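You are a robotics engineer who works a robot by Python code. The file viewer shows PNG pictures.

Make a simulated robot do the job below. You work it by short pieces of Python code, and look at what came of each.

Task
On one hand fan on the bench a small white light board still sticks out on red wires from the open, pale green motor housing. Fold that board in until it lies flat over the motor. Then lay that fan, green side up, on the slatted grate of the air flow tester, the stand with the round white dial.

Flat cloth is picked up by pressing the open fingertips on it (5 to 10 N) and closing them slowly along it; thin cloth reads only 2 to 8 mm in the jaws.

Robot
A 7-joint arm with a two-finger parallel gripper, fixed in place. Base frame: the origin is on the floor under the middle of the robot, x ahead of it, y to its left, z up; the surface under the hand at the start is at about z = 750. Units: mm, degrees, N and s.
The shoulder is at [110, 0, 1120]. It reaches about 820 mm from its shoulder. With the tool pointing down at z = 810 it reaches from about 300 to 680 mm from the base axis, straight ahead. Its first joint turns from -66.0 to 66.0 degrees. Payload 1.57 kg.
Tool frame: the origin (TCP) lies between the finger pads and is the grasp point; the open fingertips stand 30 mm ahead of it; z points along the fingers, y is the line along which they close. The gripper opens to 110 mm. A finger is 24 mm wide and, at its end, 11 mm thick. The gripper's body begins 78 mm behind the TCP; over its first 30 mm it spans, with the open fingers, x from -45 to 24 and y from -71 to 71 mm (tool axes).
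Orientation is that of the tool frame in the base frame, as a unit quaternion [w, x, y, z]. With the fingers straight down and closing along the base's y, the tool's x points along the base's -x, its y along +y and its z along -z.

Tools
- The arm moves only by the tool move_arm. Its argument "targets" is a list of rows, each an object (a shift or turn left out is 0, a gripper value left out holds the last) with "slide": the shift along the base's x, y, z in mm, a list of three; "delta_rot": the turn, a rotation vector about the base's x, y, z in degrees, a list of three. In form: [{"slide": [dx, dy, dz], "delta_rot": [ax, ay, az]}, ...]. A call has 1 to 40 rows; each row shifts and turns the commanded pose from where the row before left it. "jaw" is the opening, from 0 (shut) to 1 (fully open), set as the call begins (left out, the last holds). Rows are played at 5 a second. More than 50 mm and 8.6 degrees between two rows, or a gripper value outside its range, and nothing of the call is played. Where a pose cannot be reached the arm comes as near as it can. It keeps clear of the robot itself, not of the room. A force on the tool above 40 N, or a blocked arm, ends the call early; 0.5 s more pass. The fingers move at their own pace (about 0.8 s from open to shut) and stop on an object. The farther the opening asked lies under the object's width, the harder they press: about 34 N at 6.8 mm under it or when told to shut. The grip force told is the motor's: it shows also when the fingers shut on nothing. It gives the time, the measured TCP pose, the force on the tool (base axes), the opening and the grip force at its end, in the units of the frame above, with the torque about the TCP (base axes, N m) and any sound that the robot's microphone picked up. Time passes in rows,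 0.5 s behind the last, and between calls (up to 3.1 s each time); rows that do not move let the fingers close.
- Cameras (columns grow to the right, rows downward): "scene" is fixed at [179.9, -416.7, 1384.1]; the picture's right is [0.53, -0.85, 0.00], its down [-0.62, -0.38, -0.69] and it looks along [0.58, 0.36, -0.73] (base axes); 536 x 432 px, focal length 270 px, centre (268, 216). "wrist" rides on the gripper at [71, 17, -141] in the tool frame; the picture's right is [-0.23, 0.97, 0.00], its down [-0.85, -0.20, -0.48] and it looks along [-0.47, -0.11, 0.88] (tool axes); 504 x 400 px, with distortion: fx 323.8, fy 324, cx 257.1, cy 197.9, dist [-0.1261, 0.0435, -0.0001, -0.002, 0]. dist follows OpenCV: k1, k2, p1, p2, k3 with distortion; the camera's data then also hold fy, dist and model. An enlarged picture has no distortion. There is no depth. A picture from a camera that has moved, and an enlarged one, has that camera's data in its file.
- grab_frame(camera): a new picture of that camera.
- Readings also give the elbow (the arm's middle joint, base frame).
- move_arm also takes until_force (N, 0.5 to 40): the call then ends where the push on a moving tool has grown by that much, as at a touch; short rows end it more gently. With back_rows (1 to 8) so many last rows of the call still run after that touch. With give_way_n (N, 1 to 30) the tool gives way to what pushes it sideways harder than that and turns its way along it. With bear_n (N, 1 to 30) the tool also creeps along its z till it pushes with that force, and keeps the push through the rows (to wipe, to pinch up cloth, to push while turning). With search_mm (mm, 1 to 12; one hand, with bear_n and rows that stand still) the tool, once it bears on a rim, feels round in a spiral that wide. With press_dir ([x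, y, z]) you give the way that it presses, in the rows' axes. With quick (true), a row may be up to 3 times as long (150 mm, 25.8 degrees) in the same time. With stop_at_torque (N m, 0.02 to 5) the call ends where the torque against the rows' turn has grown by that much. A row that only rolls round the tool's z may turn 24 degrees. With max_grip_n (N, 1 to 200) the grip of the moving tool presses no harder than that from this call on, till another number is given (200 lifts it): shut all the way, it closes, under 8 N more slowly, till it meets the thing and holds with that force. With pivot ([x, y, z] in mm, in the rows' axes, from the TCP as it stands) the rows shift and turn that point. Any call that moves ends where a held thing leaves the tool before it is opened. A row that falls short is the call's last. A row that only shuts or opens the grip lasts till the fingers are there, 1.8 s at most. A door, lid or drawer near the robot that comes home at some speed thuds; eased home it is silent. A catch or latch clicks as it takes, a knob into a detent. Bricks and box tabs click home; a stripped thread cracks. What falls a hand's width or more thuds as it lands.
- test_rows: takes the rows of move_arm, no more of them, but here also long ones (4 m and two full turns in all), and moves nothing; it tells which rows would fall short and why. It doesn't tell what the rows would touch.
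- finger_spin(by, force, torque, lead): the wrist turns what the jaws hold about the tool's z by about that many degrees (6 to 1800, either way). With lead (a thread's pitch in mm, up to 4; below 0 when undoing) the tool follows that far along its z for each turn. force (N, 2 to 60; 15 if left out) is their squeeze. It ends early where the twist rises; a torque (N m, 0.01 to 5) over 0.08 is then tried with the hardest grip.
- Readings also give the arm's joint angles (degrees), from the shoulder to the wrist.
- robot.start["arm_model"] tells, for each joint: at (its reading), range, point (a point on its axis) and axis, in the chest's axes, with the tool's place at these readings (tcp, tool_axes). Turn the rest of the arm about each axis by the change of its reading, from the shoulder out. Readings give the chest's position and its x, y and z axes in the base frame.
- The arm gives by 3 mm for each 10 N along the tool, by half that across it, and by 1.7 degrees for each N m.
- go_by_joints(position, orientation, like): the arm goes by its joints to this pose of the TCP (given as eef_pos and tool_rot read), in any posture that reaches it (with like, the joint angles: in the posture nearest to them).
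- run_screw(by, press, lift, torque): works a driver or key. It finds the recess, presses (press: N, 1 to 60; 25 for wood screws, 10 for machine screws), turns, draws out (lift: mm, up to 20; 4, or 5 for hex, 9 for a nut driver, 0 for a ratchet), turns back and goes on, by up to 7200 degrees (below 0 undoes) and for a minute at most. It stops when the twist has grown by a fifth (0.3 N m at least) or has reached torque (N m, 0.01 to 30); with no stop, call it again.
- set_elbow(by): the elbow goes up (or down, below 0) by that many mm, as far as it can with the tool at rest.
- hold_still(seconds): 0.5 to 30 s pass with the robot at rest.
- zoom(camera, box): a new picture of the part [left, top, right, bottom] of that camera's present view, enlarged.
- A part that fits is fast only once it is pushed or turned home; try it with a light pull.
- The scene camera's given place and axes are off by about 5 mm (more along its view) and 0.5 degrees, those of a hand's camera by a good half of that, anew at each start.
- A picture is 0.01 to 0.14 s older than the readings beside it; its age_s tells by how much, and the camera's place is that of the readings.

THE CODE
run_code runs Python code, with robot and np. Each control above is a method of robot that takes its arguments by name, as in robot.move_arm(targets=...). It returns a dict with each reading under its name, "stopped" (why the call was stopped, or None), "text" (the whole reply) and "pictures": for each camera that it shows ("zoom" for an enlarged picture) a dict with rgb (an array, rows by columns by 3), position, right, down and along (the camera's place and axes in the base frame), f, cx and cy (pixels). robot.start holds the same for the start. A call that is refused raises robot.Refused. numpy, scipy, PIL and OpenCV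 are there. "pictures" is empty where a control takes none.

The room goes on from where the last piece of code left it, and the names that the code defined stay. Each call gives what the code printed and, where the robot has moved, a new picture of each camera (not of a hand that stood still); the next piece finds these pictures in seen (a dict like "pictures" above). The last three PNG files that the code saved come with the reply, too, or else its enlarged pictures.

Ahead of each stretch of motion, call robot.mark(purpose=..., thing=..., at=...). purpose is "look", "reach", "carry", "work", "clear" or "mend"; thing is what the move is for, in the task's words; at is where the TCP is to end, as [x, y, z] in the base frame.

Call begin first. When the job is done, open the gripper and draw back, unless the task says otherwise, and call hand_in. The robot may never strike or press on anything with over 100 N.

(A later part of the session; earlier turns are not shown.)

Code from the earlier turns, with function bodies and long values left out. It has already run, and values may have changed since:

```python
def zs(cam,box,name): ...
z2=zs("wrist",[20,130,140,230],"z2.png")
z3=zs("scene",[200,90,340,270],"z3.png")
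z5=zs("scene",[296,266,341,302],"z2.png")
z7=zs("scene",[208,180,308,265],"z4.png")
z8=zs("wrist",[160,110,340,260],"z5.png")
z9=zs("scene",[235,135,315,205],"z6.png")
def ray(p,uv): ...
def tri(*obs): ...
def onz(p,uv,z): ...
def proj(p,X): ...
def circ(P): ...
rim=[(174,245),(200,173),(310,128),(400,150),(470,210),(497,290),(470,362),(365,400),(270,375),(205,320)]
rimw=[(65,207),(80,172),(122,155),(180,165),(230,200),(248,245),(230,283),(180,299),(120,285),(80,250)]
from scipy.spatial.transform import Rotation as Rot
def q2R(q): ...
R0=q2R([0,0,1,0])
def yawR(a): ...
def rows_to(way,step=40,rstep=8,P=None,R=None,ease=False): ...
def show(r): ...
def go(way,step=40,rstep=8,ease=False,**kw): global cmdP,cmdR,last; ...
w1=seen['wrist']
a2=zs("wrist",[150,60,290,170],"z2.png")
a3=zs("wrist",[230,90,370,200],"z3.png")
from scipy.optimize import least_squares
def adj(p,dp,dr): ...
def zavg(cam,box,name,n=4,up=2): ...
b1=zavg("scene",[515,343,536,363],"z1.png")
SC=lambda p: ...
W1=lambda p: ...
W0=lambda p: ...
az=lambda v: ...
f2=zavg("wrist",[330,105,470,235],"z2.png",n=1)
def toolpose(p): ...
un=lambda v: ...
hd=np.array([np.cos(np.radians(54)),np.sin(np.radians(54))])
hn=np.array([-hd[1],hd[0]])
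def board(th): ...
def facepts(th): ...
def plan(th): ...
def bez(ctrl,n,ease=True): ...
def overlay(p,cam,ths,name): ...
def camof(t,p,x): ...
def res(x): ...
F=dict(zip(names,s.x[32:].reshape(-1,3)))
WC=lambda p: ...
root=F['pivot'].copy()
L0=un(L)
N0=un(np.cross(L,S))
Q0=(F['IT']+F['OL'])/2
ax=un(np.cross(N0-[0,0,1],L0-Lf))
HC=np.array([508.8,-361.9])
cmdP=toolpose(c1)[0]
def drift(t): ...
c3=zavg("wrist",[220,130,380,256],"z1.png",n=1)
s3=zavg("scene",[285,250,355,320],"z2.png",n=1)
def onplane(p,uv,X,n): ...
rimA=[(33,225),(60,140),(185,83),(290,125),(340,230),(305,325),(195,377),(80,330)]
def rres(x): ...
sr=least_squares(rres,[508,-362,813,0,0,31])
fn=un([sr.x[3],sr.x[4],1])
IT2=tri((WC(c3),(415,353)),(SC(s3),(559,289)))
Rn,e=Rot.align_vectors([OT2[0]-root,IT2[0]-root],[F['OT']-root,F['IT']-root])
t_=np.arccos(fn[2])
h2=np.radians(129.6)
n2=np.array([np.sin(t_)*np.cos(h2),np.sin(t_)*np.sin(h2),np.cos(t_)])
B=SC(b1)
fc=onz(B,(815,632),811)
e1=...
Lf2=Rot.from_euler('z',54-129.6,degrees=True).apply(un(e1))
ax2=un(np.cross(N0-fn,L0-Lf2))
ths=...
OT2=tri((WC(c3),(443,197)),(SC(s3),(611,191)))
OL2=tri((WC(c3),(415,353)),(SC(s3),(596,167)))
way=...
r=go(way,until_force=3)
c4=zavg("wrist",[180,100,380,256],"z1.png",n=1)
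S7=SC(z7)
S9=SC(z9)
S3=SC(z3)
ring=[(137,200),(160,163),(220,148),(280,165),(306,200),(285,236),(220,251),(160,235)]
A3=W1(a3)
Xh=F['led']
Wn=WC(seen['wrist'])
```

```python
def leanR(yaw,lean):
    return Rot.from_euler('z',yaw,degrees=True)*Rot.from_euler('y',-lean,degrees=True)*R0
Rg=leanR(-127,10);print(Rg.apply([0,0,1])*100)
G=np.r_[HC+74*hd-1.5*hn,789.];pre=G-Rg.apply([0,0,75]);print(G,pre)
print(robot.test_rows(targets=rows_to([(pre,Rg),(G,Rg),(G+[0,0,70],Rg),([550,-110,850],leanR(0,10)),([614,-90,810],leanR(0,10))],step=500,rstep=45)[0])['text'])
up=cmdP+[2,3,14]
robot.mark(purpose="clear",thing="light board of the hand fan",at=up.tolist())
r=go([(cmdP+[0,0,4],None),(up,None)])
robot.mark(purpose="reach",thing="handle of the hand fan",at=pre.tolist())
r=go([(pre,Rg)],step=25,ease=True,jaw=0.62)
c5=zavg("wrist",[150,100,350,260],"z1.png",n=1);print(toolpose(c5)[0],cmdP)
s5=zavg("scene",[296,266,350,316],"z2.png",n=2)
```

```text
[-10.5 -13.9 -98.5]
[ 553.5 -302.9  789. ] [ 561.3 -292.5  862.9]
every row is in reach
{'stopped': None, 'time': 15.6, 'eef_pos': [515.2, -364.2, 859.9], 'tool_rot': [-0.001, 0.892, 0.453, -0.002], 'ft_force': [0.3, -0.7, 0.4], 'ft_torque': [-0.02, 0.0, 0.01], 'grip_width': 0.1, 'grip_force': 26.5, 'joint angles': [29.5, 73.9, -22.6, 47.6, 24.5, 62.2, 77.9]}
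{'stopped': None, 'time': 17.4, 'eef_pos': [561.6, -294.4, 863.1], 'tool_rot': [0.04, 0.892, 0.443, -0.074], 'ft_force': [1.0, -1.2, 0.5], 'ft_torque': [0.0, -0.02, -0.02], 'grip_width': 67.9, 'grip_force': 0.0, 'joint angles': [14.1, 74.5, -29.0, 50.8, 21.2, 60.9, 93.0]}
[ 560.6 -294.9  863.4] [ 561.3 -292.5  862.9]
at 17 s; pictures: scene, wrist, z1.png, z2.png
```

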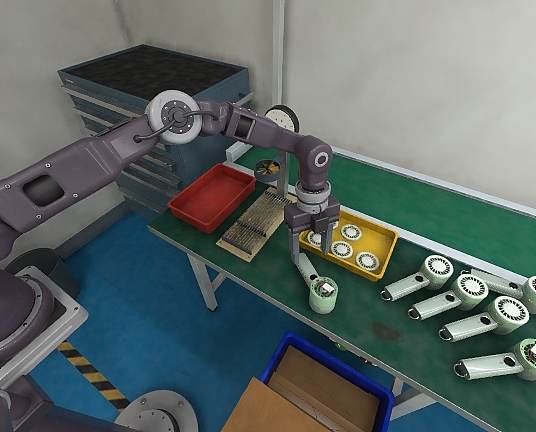

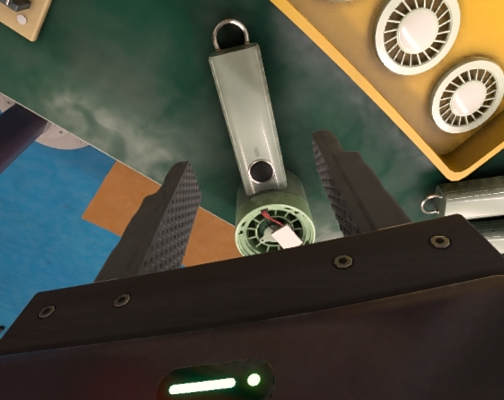

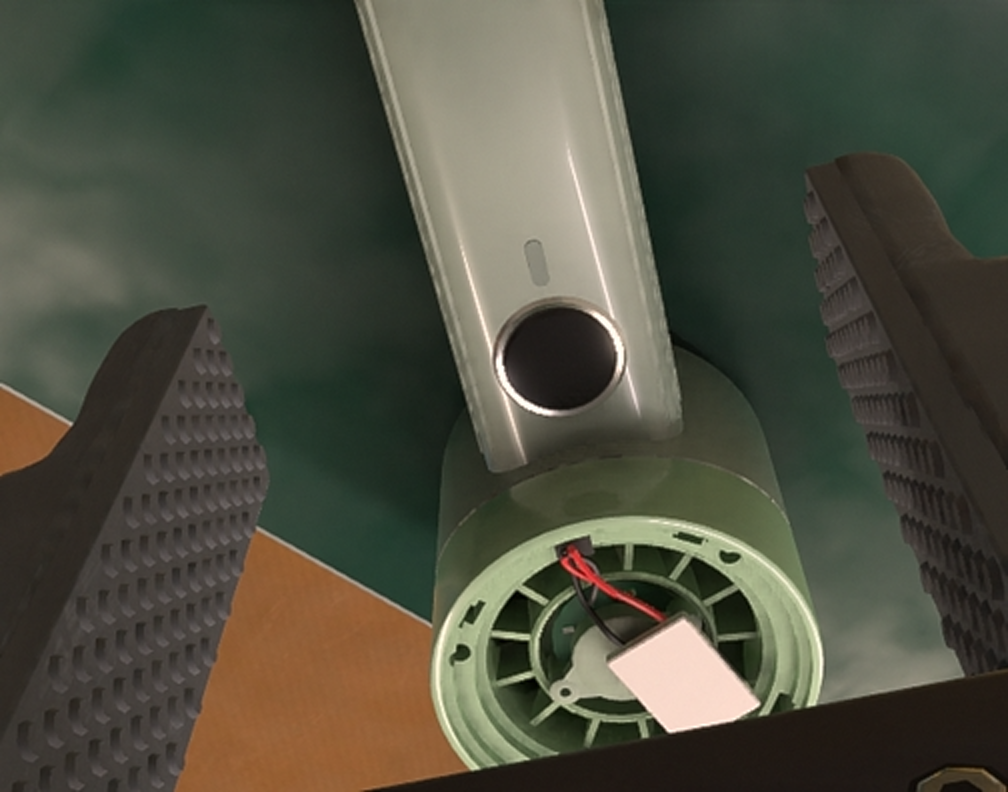

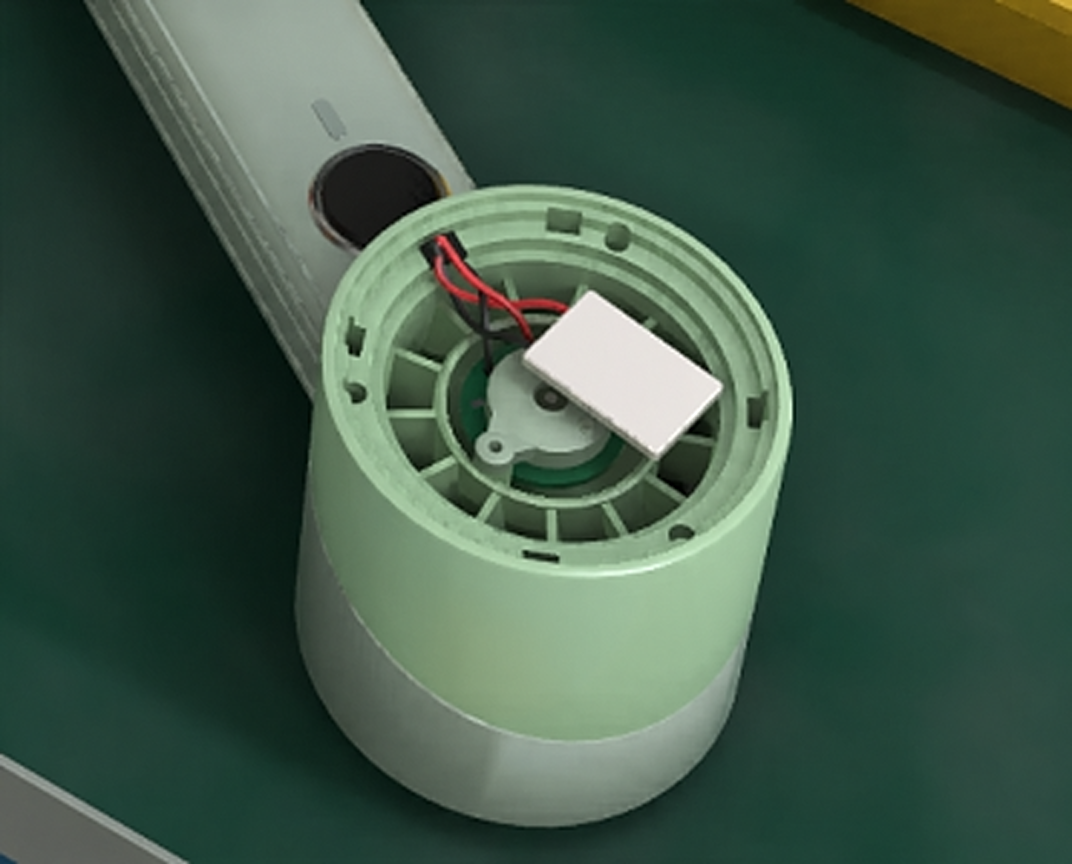

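```python
Wc,Ss=WC(c5),SC(s5)
bd=[tri((Wc,a),(Ss,b)) for a,b in [((608,662),(523,358)),((684,619),(591,290)),((759,705),(723,385))]]
hs=[tri((Wc,a),(Ss,b)) for a,b in [((461,654),(355,391)),((729,554),(618,236)),((690,539),(564,220)),((472,615),(355,337)),((778,700),(756,409)),((573,551),(443,250)),((566,692),(495,446)),((560,357),(380,200))]]
for x in bd+hs:print(x)
bp=np.array([b[0] for b in bd]);nb=un(np.cross(bp[2]-bp[1],bp[1]-bp[0]));hp=np.array([h[0] for h in hs[:5]])
nh=np.linalg.svd(hp-hp.mean(0))[2][2];nh*=np.sign(nh[2]);print(nb*100,nh*100,np.degrees(np.arccos(nb@nh)),(bp-hp.mean(0))@nh,(sr.x[:3]-hp.mean(0))@nh)
Wn=WC(seen['wrist'])
for u in [(210,56),(259,43),(247,195),(287,186)]:
    X=onplane(Wn,u,Xh-5*fn,fn);print(X,(X[:2]-HC)@hd,(X[:2]-HC)@hn)
print('ring',tri((Wn,(228,20)),(SC(s3),(236,34))), 'plate screw',tri((Wn,(21.5,19.5)),(S7,(220,393)),(W1(w1),(462.5,59.5))))
c6=zavg("wrist",[170,10,330,200],"z1.png",n=1)
s6=zavg("scene",[285,245,335,295],"z2.png",n=2)
```

```text
(array([ 508.9, -356.9,  813.8]), array([0., 0.]))
(array([ 522.9, -360.4,  813.9]), array([0.2, 0.2]))
(array([ 517.9, -381.1,  816.1]), array([0.3, 0.3]))
(array([ 494.2, -339.5,  810.8]), array([0.1, 0.1]))
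(array([ 534.7, -359.6,  810.1]), array([0.4, 0.4]))
(array([ 533.2, -352.5,  810.2]), array([0.2, 0.2]))
(array([ 501.5, -336. ,  810.5]), array([0.1, 0.1]))
(array([ 518.6, -385.8,  812.9]), array([0.5, 0.5]))
(array([ 520.4, -340.4,  809.7]), array([0.1, 0.1]))
(array([ 497.2, -358.7,  810.1]), array([0.1, 0.1]))
(array([ 535.7, -326.5,  788.2]), array([0.1, 0.1]))
[ 2.1 10.  99.5] [ 4.7  6.5 99.7] 2.4688982085971203 [2.4 2.9 3.5] 1.8791314082325714
[ 575.8 -250.6  772.9] 129.45470444984284 11.201242450404036
[ 601.5 -270.   772.1] 128.88731407981493 -20.966749216908347
[ 510.1 -333.2  785.2] 24.028718099421546 15.800330135664272
[ 535.8 -352.9  784.4] 23.19270336785646 -16.535347238467857
ring (array([ 597.8, -246.2,  759.4]), array([1.4, 1.4])) plate screw (array([ 516.1, -140.5,  756.3]), array([0.3, 0.1, 0.2]))
at 17 s; pictures: z1.png, z2.png
```

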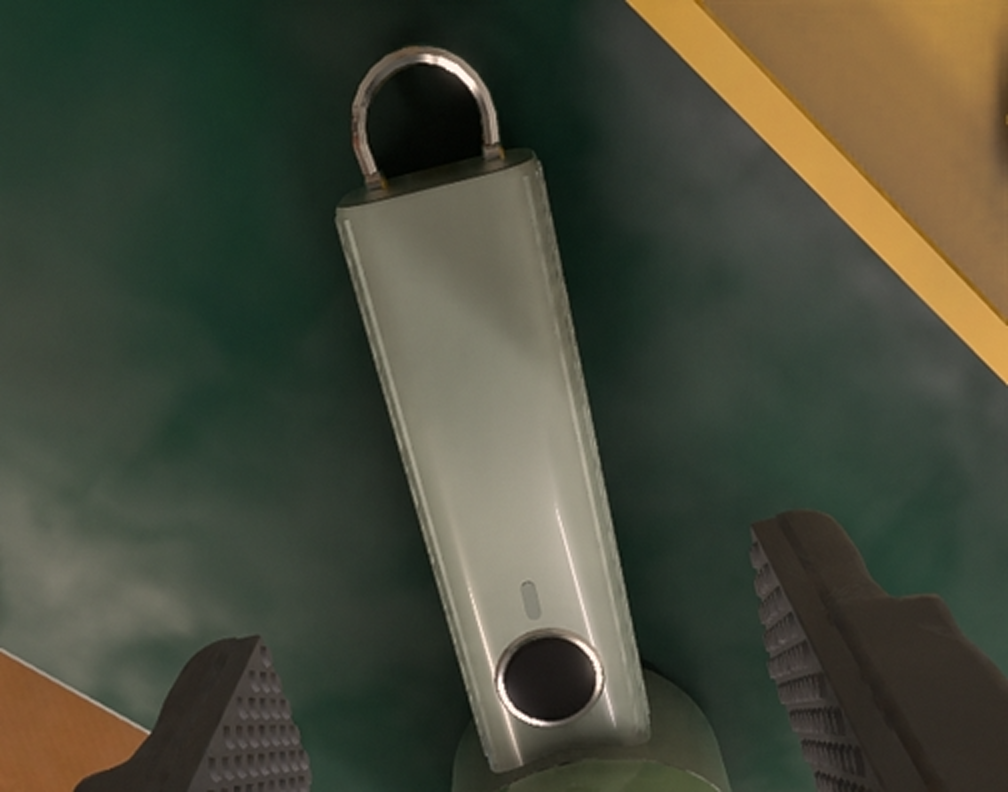

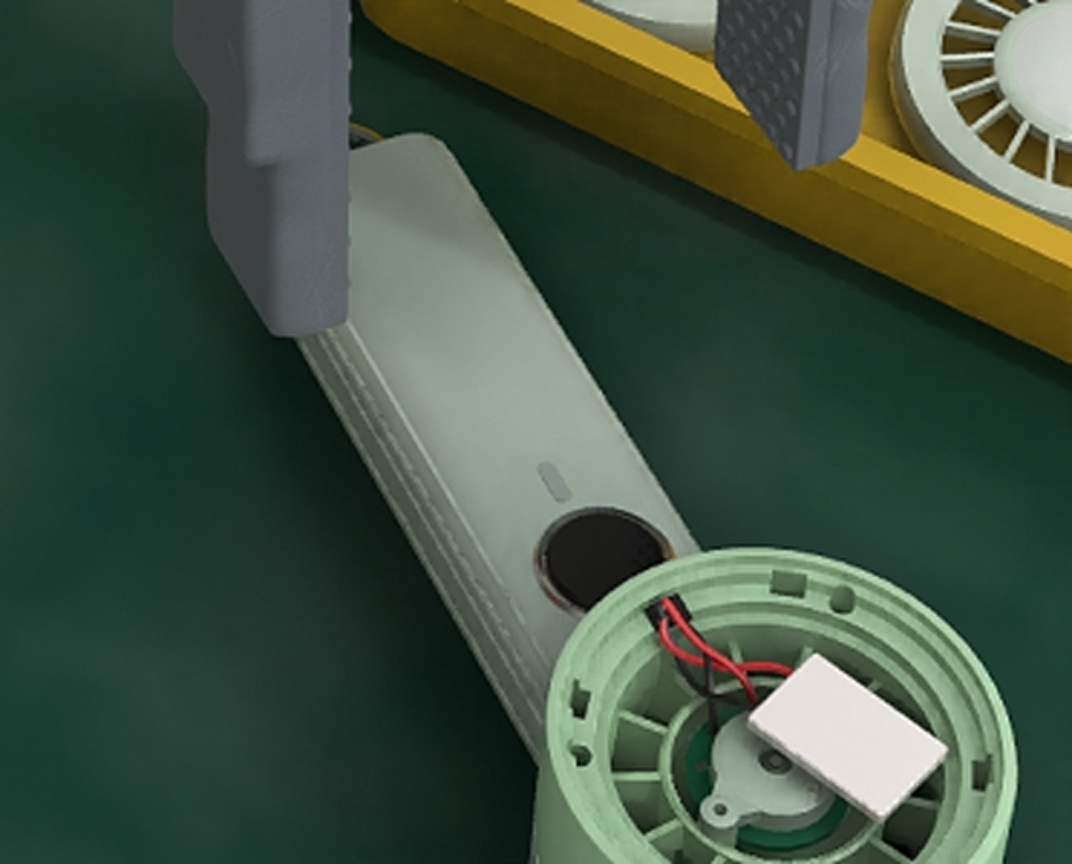

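```python
cmdP=np.array([561.1,-294.3,863.2])
Rg=leanR(-128.4,10);G=np.r_[HC+74*hd-2.6*hn,787.5]
robot.mark(purpose="reach",thing="handle of the hand fan",at=G.tolist())
r=go([(G,Rg)],step=20,ease=True)
r=robot.move_arm(targets=[{}],jaw=0,max_grip_n=28);show(r)
c7=zavg("wrist",[130,10,390,260],"z1.png",n=1);print(toolpose(c7)[0],cmdP)
s7=zavg("scene",[280,240,360,320],"z2.png",n=1)
```

```text
{'stopped': None, 'time': 19.1, 'eef_pos': [554.5, -303.6, 788.4], 'tool_rot': [0.041, 0.896, 0.434, -0.077], 'ft_force': [0.4, 0.2, 0.1], 'ft_torque': [0.01, -0.02, 0.0], 'grip_width': 67.9, 'grip_force': 0.1, 'joint angles': [16.2, 83.8, -27.5, 46.5, 21.8, 55.4, 94.9]}
{'stopped': None, 'time': 20.5, 'eef_pos': [554.5, -303.7, 788.5], 'tool_rot': [0.041, 0.896, 0.434, -0.077], 'ft_force': [-0.2, -0.2, 0.3], 'ft_torque': [-0.02, 0.0, -0.02], 'grip_width': 32.6, 'grip_force': 26.5, 'joint angles': [16.2, 83.8, -27.5, 46.6, 21.8, 55.3, 94.9]}
[ 555.3 -303.1  786.8] [ 554.4 -303.6  787.5]
at 21 s; pictures: scene, wrist, z1.png, z2.png
```

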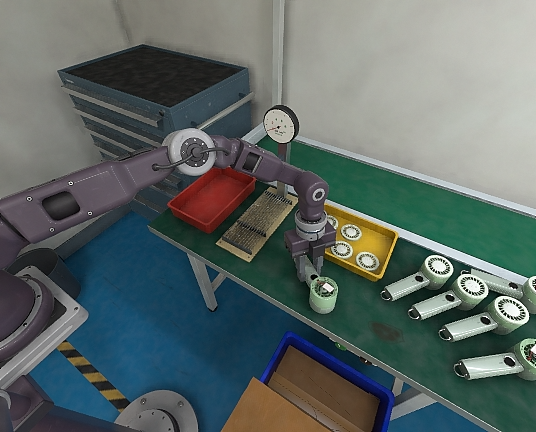

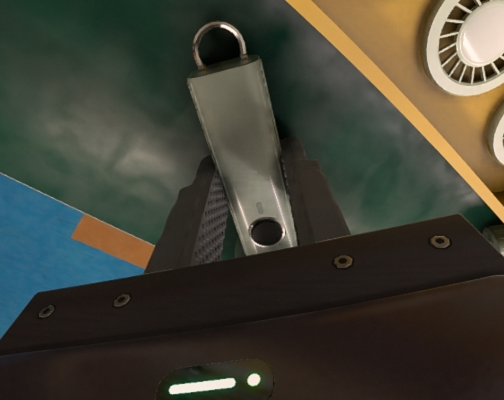

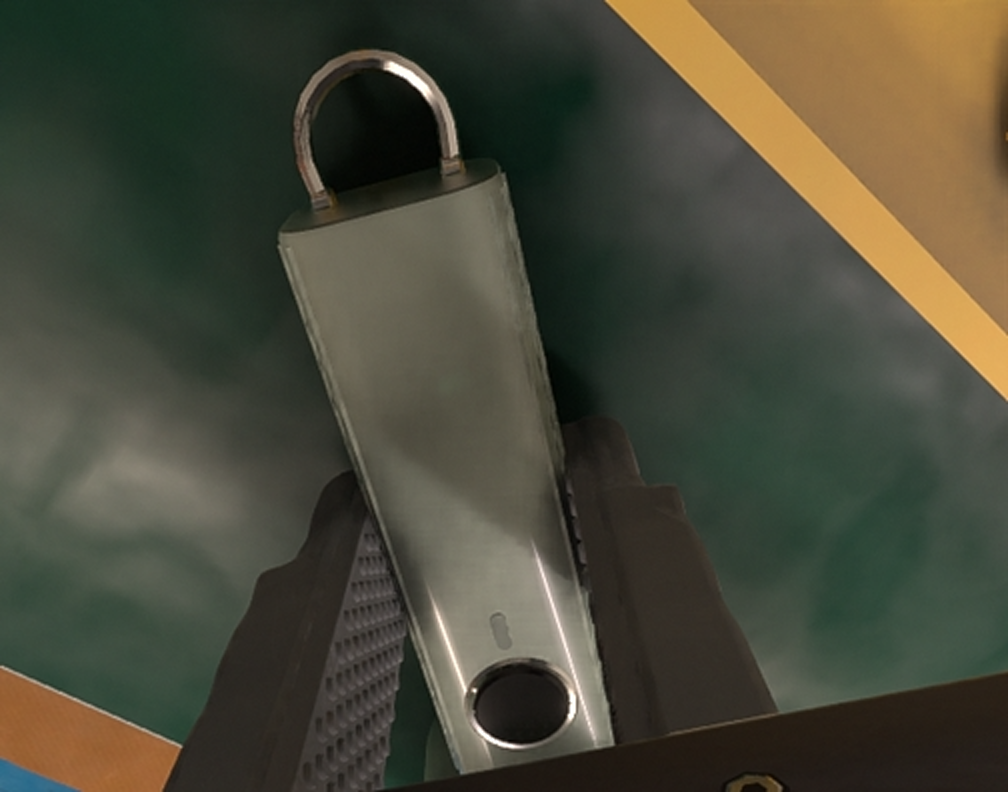

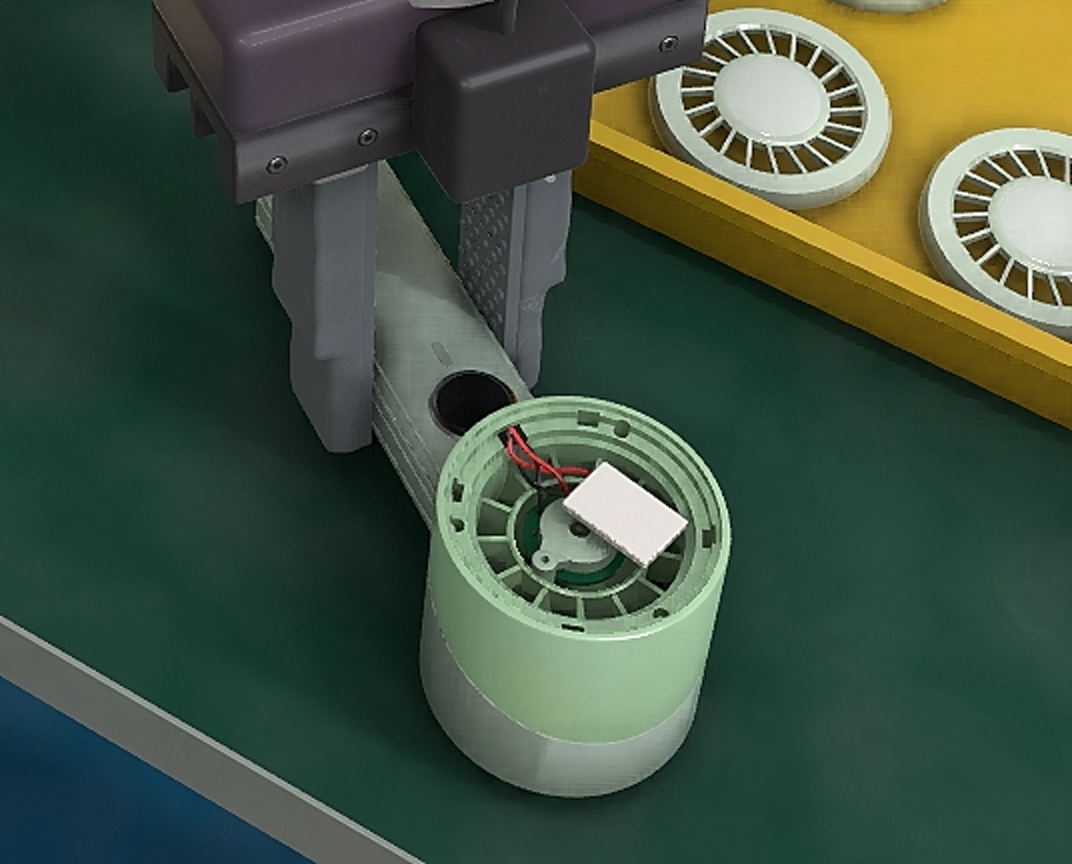

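```python
PP=np.array([604,-90,829.])
n=24
pts=bez([G,G+[0,0,70],[548,-290,865],[535,-105,850],[585,-90,845],PP],n)
sy=np.clip((np.arange(1,n+1)-3)/19,0,1);wv=np.minimum(1,np.minimum(np.arange(1,20),np.arange(19,0,-1))/3.);cum=np.r_[0,np.cumsum(wv)/wv.sum()]
yaws=-128.4*(1-np.interp(sy,np.linspace(0,1,20),cum))
way=[(p,leanR(y,10)) for p,y in zip(pts,yaws)]
body=np.array([[x,y,z] for x in(-45,24) for y in np.linspace(-71,71,15) for z in(-78,-108,-140)]+[[95,y,-141] for y in(-5,40)])
for p,R in way:
    b=p+R.apply(body);print(p,round(az(-R.apply([1,0,0]))),'ring gap',round((np.linalg.norm(b[:,:2]-[696,-90],axis=1)-38).min()))
rows=rows_to(way,48,8.5)[0];t=robot.test_rows(targets=rows)['text'];print(len(rows),t)
if 'every row' in t:
    robot.mark(purpose="carry",thing="hand fan",at=[612,-90,809])
    r=go(way,step=48,rstep=8.5)
    c8=zavg("wrist",[130,10,390,260],"z1.png",n=1);print(toolpose(c8)[0],cmdP)
    s8=zavg("scene",[200,140,330,270],"z2.png",n=1)
```

```text
[ 554.4 -303.6  789.3] -128 ring gap 100
[ 554.4 -303.5  794.1] -128 ring gap 100
[ 554.3 -303.2  801.4] -128 ring gap 100
[ 554.1 -302.2  810.2] -126 ring gap 99
[ 553.6 -300.   819.4] -121 ring gap 99
[ 553.  -295.6  828.4] -113 ring gap 90
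[ 552.2 -288.2  836.4] -106 ring gap 82
[ 551.4 -277.   843. ] -98 ring gap 78
[ 550.7 -261.8  847.8] -91 ring gap 79
[ 550.5 -242.8  850.9] -83 ring gap 86
[ 551.  -220.8  852.4] -76 ring gap 73
[ 552.7 -197.2  852.5] -68 ring gap 64
[ 555.6 -173.6  851.5] -60 ring gap 57
[ 559.8 -151.5  849.7] -53 ring gap 37
[ 565.2 -132.4  847.4] -45 ring gap 22
[ 571.5 -117.   844.9] -38 ring gap 20
[ 578.2 -105.7  842.2] -30 ring gap 25
[584.7 -98.2 839.5] -23 ring gap 31
[590.7 -93.7 836.8] -15 ring gap 32
[595.6 -91.4 834.4] -8 ring gap 31
[599.4 -90.4 832.3] -3 ring gap 28
[602.  -90.1 830.5] 0 ring gap 25
[603.5 -90.  829.4] 0 ring gap 24
[604. -90. 829.] 0 ring gap 23
24 every row is in reach
{'stopped': None, 'time': 25.8, 'eef_pos': [603.8, -88.0, 829.3], 'tool_rot': [0.084, 0.002, 0.996, 0.003], 'ft_force': [0.4, -0.1, -2.2], 'ft_torque': [-0.01, 0.0, 0.01], 'grip_width': 32.3, 'grip_force': 26.4, 'joint angles': [8.0, 61.4, 4.3, 87.9, -6.8, 21.5, 0.2]}
[603.6 -89.1 829.2] [604. -90. 829.]
at 26 s; pictures: scene, wrist, z1.png, z2.png
```

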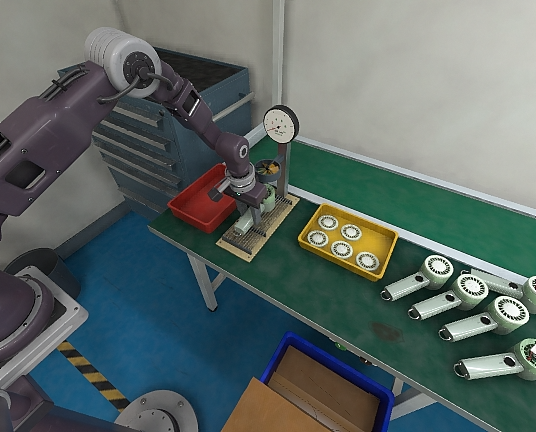

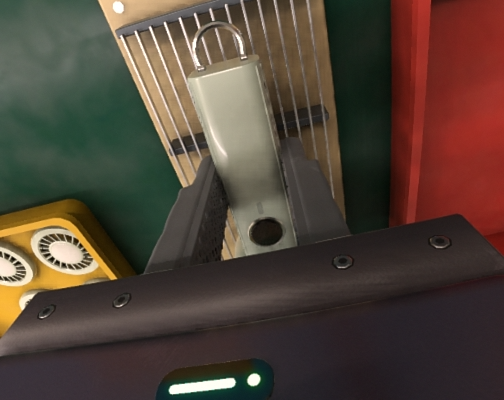

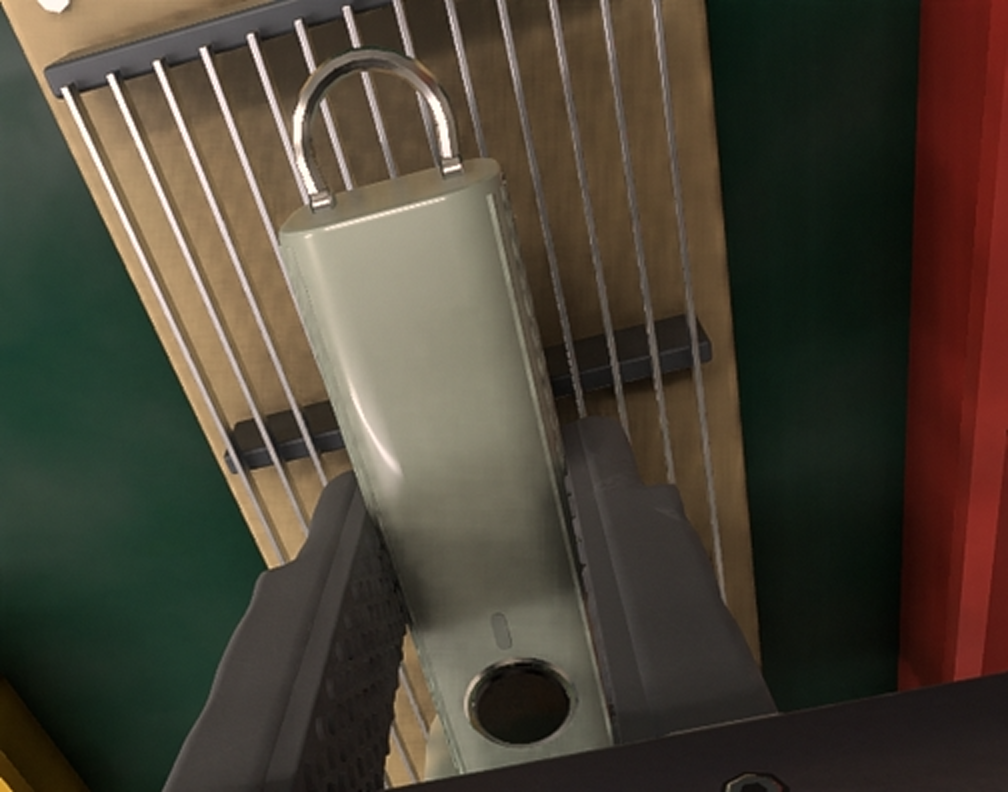

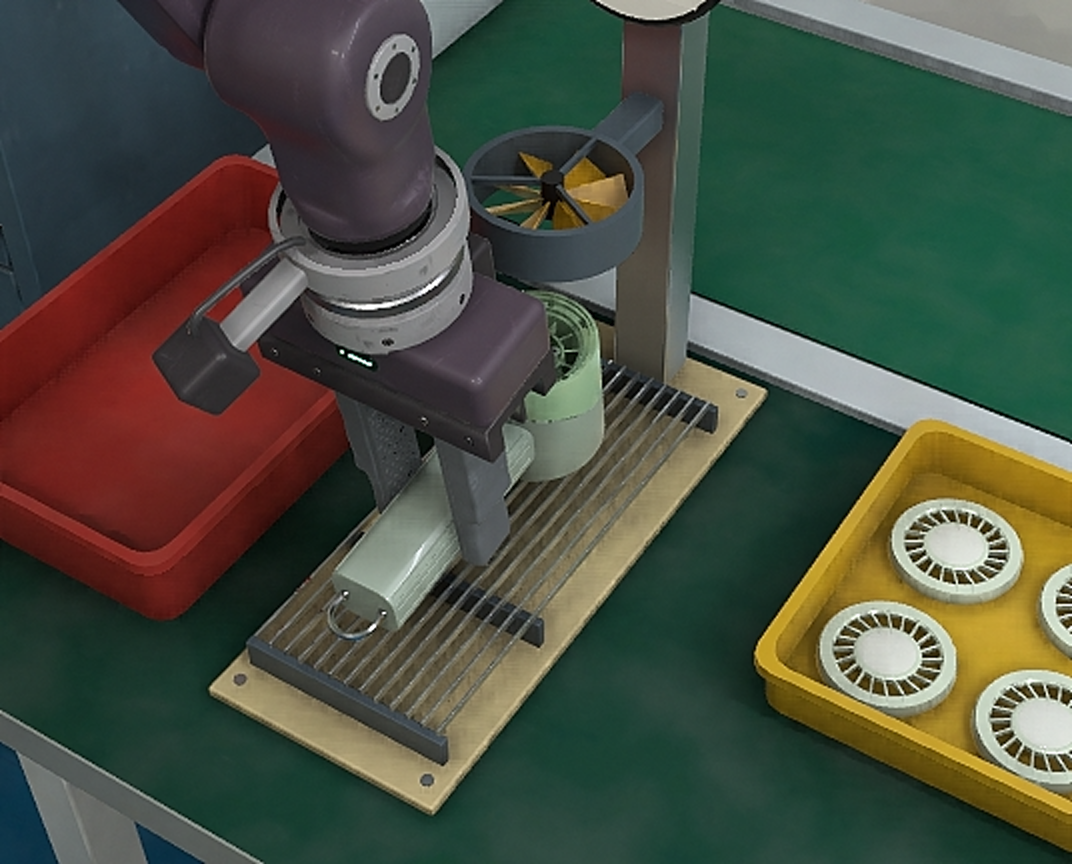

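```python
robot.mark(purpose="carry",thing="hand fan",at=[612,-90,808])
way=[(np.array(p,float),None) for p in [[608,-90.3,825],[611,-90.5,821],[612,-90.5,817],[612,-90.5,814]]+[[612,-90.5,z] for z in np.arange(812,799,-1.5)]]
r=go(way,until_force=3.5)
c9=zavg("wrist",[130,10,390,260],"z1.png",n=1);print(toolpose(c9)[0],cmdP)
s9=zavg("scene",[200,140,330,270],"z2.png",n=1)
```

```text
{'stopped': "stopped in row 6: the force on the tool changed by as much as was asked; the commanded pose now lies on the row's line, as far along as the tool got", 'time': 27.6, 'eef_pos': [611.0, -89.4, 813.4], 'tool_rot': [0.088, -0.002, 0.996, 0.002], 'ft_force': [0.3, 0.2, -0.1], 'ft_torque': [0.02, 0.13, 0.01], 'grip_width': 32.3, 'grip_force': 26.3, 'joint angles': [8.0, 64.2, 4.4, 85.0, -7.4, 21.1, 0.1]}
[612.9 -89.7 812.9] [611.  -89.4 813.4]
at 28 s; pictures: scene, wrist, z1.png, z2.png
```

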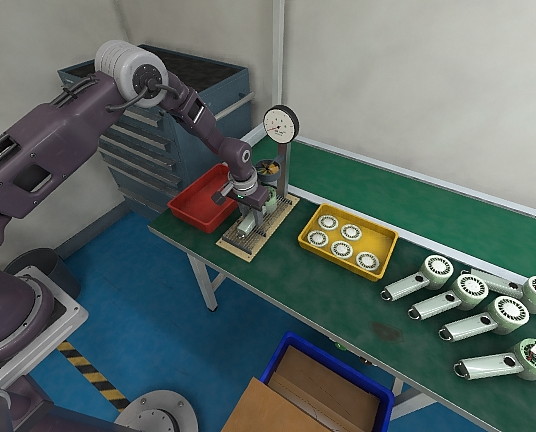

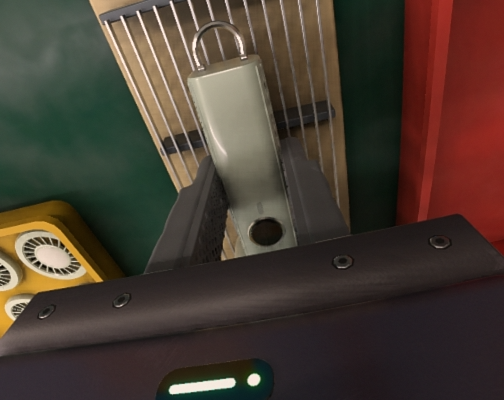

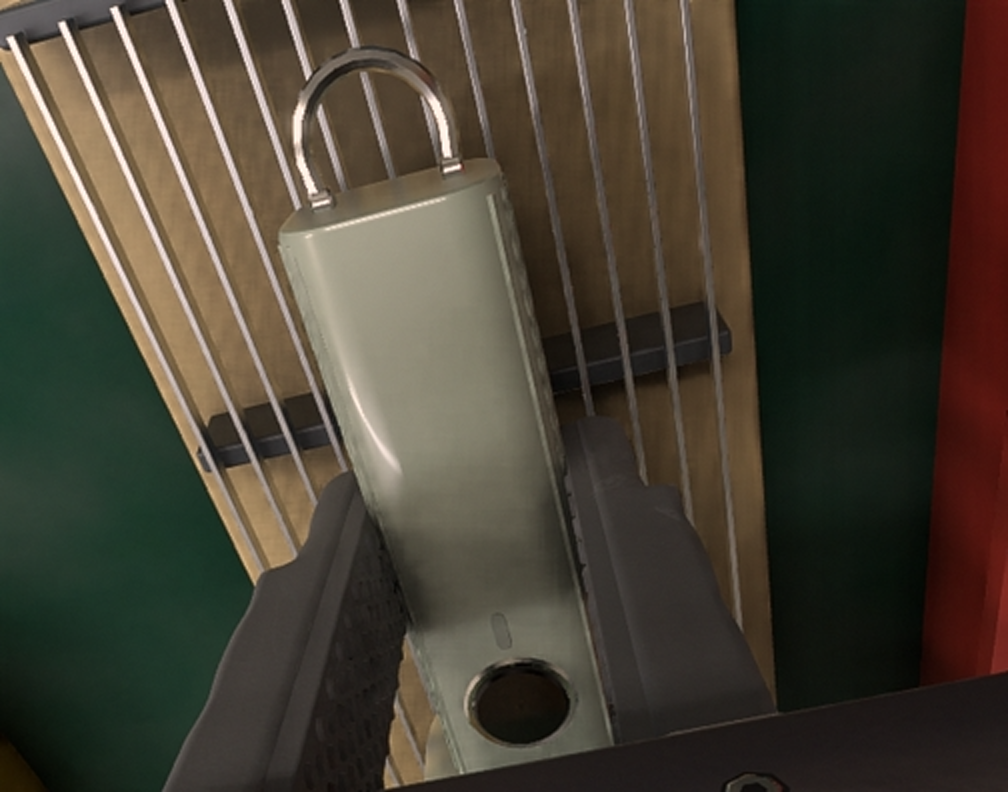

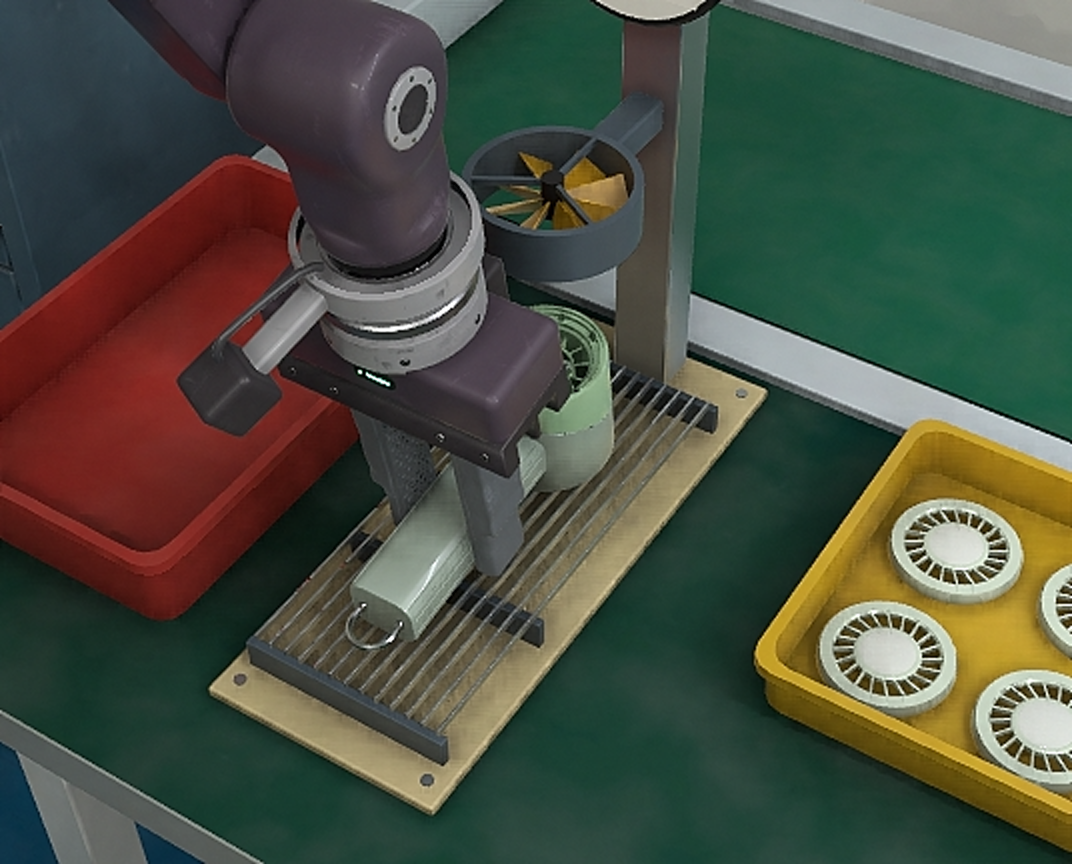

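```python
E=np.array([545,-89.5,935.])
robot.mark(purpose="clear",thing="hand fan",at=E.tolist())
r=robot.move_arm(targets=[{}],jaw=0.58);show(r)
pts=bez([cmdP,cmdP+[-12,0,70],E],8)
r=go([(p,None) for p in pts])
c10=zavg("wrist",[130,60,390,270],"z1.png",n=1);print(toolpose(c10)[0],cmdP)
s10=zavg("scene",[210,160,315,265],"z2.png",n=2)
s11=zavg("scene",[250,180,290,215],"z3.png",n=2)
```

```text
{'stopped': None, 'time': 28.3, 'eef_pos': [611.0, -89.4, 813.4], 'tool_rot': [0.088, -0.002, 0.996, 0.002], 'ft_force': [-0.4, 0.0, 0.4], 'ft_torque': [-0.01, 0.02, -0.04], 'grip_width': 64.3, 'grip_force': 0.1, 'joint angles': [8.0, 64.2, 4.4, 85.0, -7.4, 21.1, 0.1]}
{'stopped': None, 'time': 30.4, 'eef_pos': [544.3, -89.3, 935.4], 'tool_rot': [0.088, -0.002, 0.996, 0.002], 'ft_force': [-0.3, -0.1, 0.6], 'ft_torque': [0.04, 0.02, 0.01], 'grip_width': 64.3, 'grip_force': 0.1, 'joint angles': [9.4, 40.9, 4.5, 105.6, -4.1, 23.6, -2.8]}
[545.  -88.8 934.4] [545.  -89.5 935. ]
at 30 s; pictures: scene, wrist, z1.png, z2.png, z3.png
```

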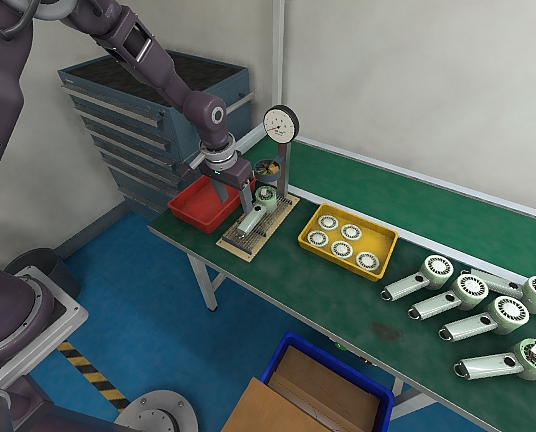

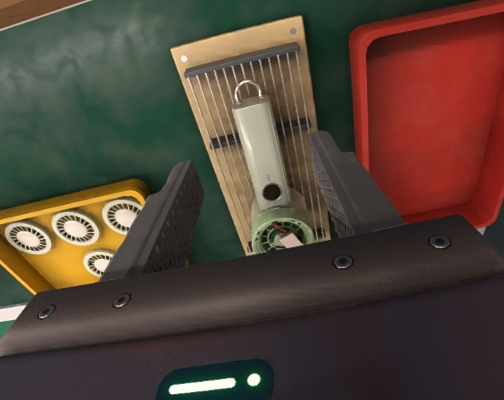

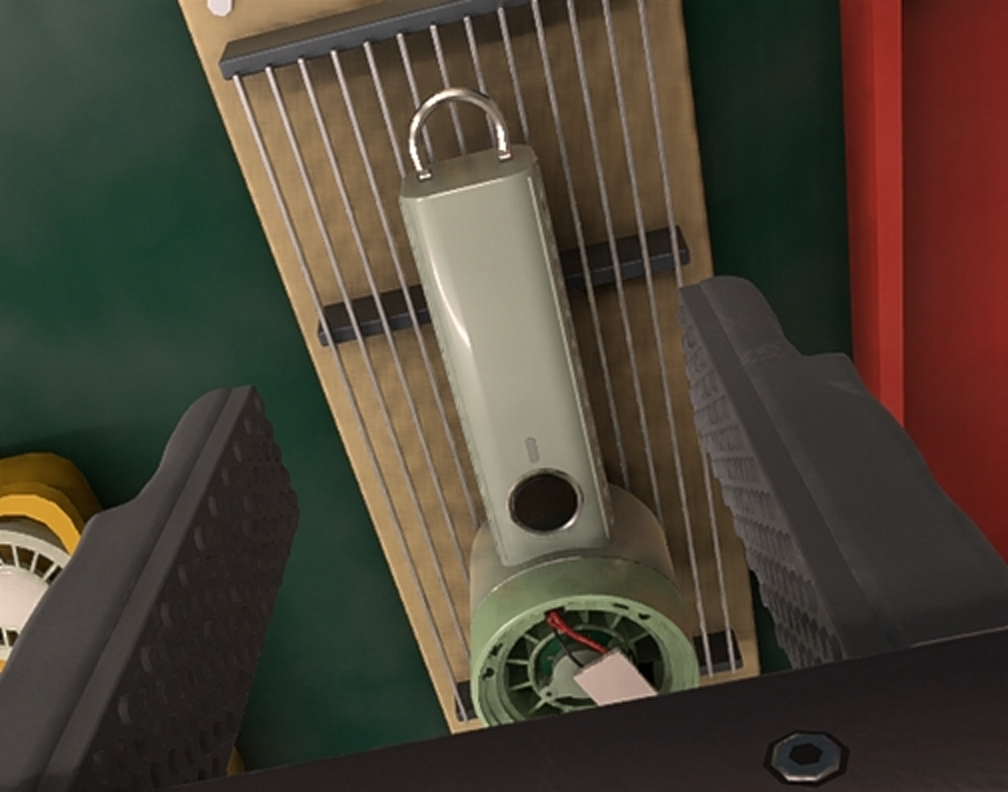

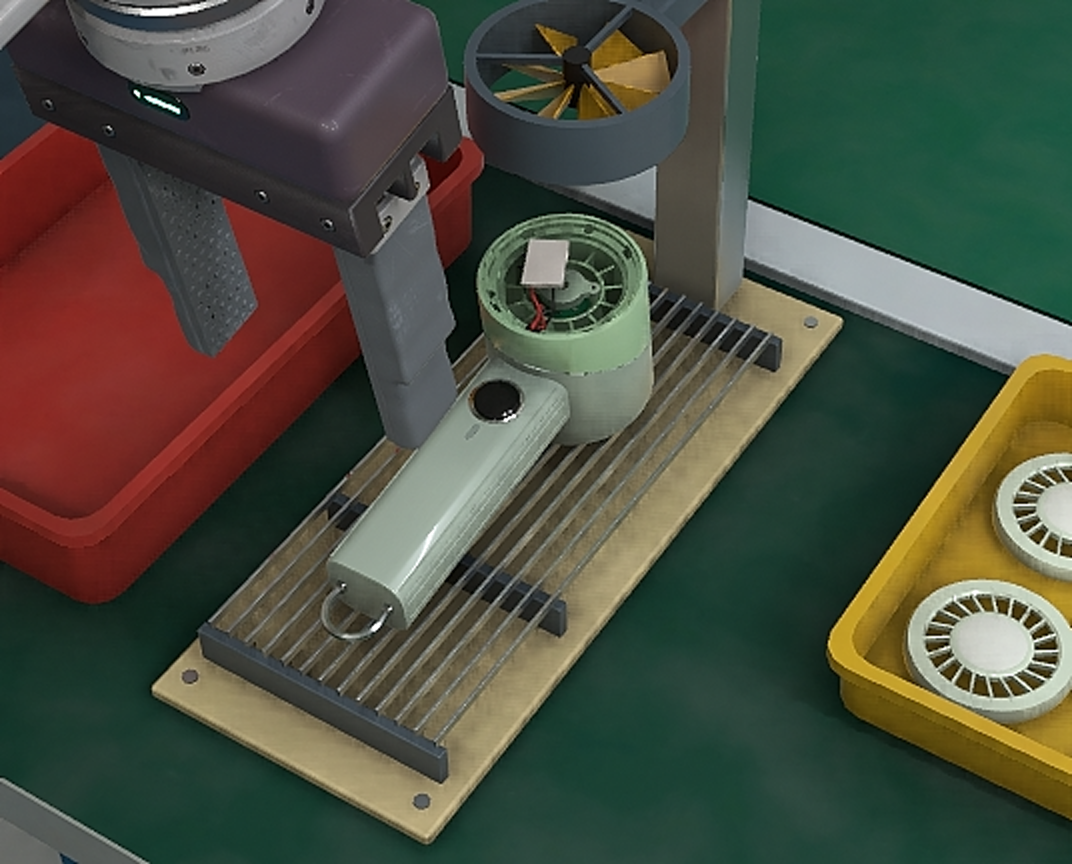

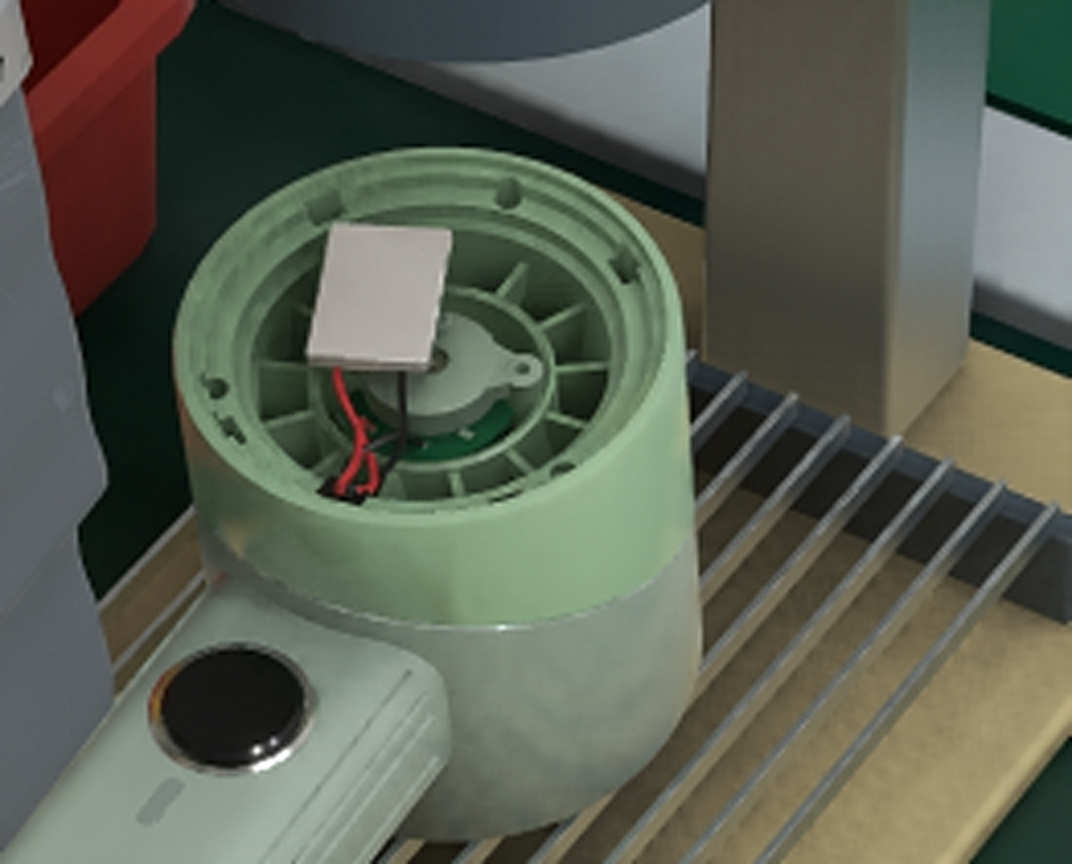

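```python
Wc,Ss=WC(c10),SC(s11)
pp={k:tri((Wc,a),(Ss,b)) for k,a,b in [('IT',(574,675),(431,364)),('IL',(619,649),(308,354)),('holeB',(645,616),(215,388)),('clip',(556,617),(343,490)),('scrB',(549,693),(524,371)),('button',(545,501),(231,708))]}
old={'IT':bd[0][0],'IL':bd[1][0],'holeB':hs[1][0],'clip':hs[5][0],'scrB':hs[6][0],'button':hs[7][0]}
ks=['holeB','clip','scrB','button'];A_=np.array([old[k] for k in ks]);B_=np.array([pp[k][0] for k in ks])
Rf,e=Rot.align_vectors(B_-B_.mean(0),A_-A_.mean(0));T=lambda X:Rf.apply(X-A_.mean(0))+B_.mean(0)
for k in pp:print(k,pp[k],pp[k][0]-T(old[k]))
print('outer corner predicted',proj(Ss,T(bd[2][0])),'seen (333,224); mm per px',round(800/s11['f'],2), 'fan up',Rf.apply(nh)*100)
```

```text
IT (array([683.7, -91.1, 837.9]), array([0.2, 0.2])) [ 0.5  0.1 -0.7]
IL (array([676.9, -77.7, 838.2]), array([0.2, 0.2])) [-0.3  0.2 -0.5]
holeB (array([669.4, -69.3, 835. ]), array([0.6, 0.6])) [-0.  -0.1  0. ]
clip (array([663. , -92. , 834.9]), array([1., 1.])) [0.1 0.2 0.3]
scrB (array([691.8, -99.4, 834.8]), array([0.4, 0.4])) [ 0.  -0.  -0.1]
button (array([642.5, -88.7, 812.9]), array([0.4, 0.4])) [-0.1 -0.  -0.2]
outer corner predicted [338.2 219.6] seen (333,224); mm per px 0.12 fan up [-7.7 -0.4 99.7]
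at 30 s; pictures: none, as the robot has not moved
```

Request:
hand_in()

```text
Handed in.
```

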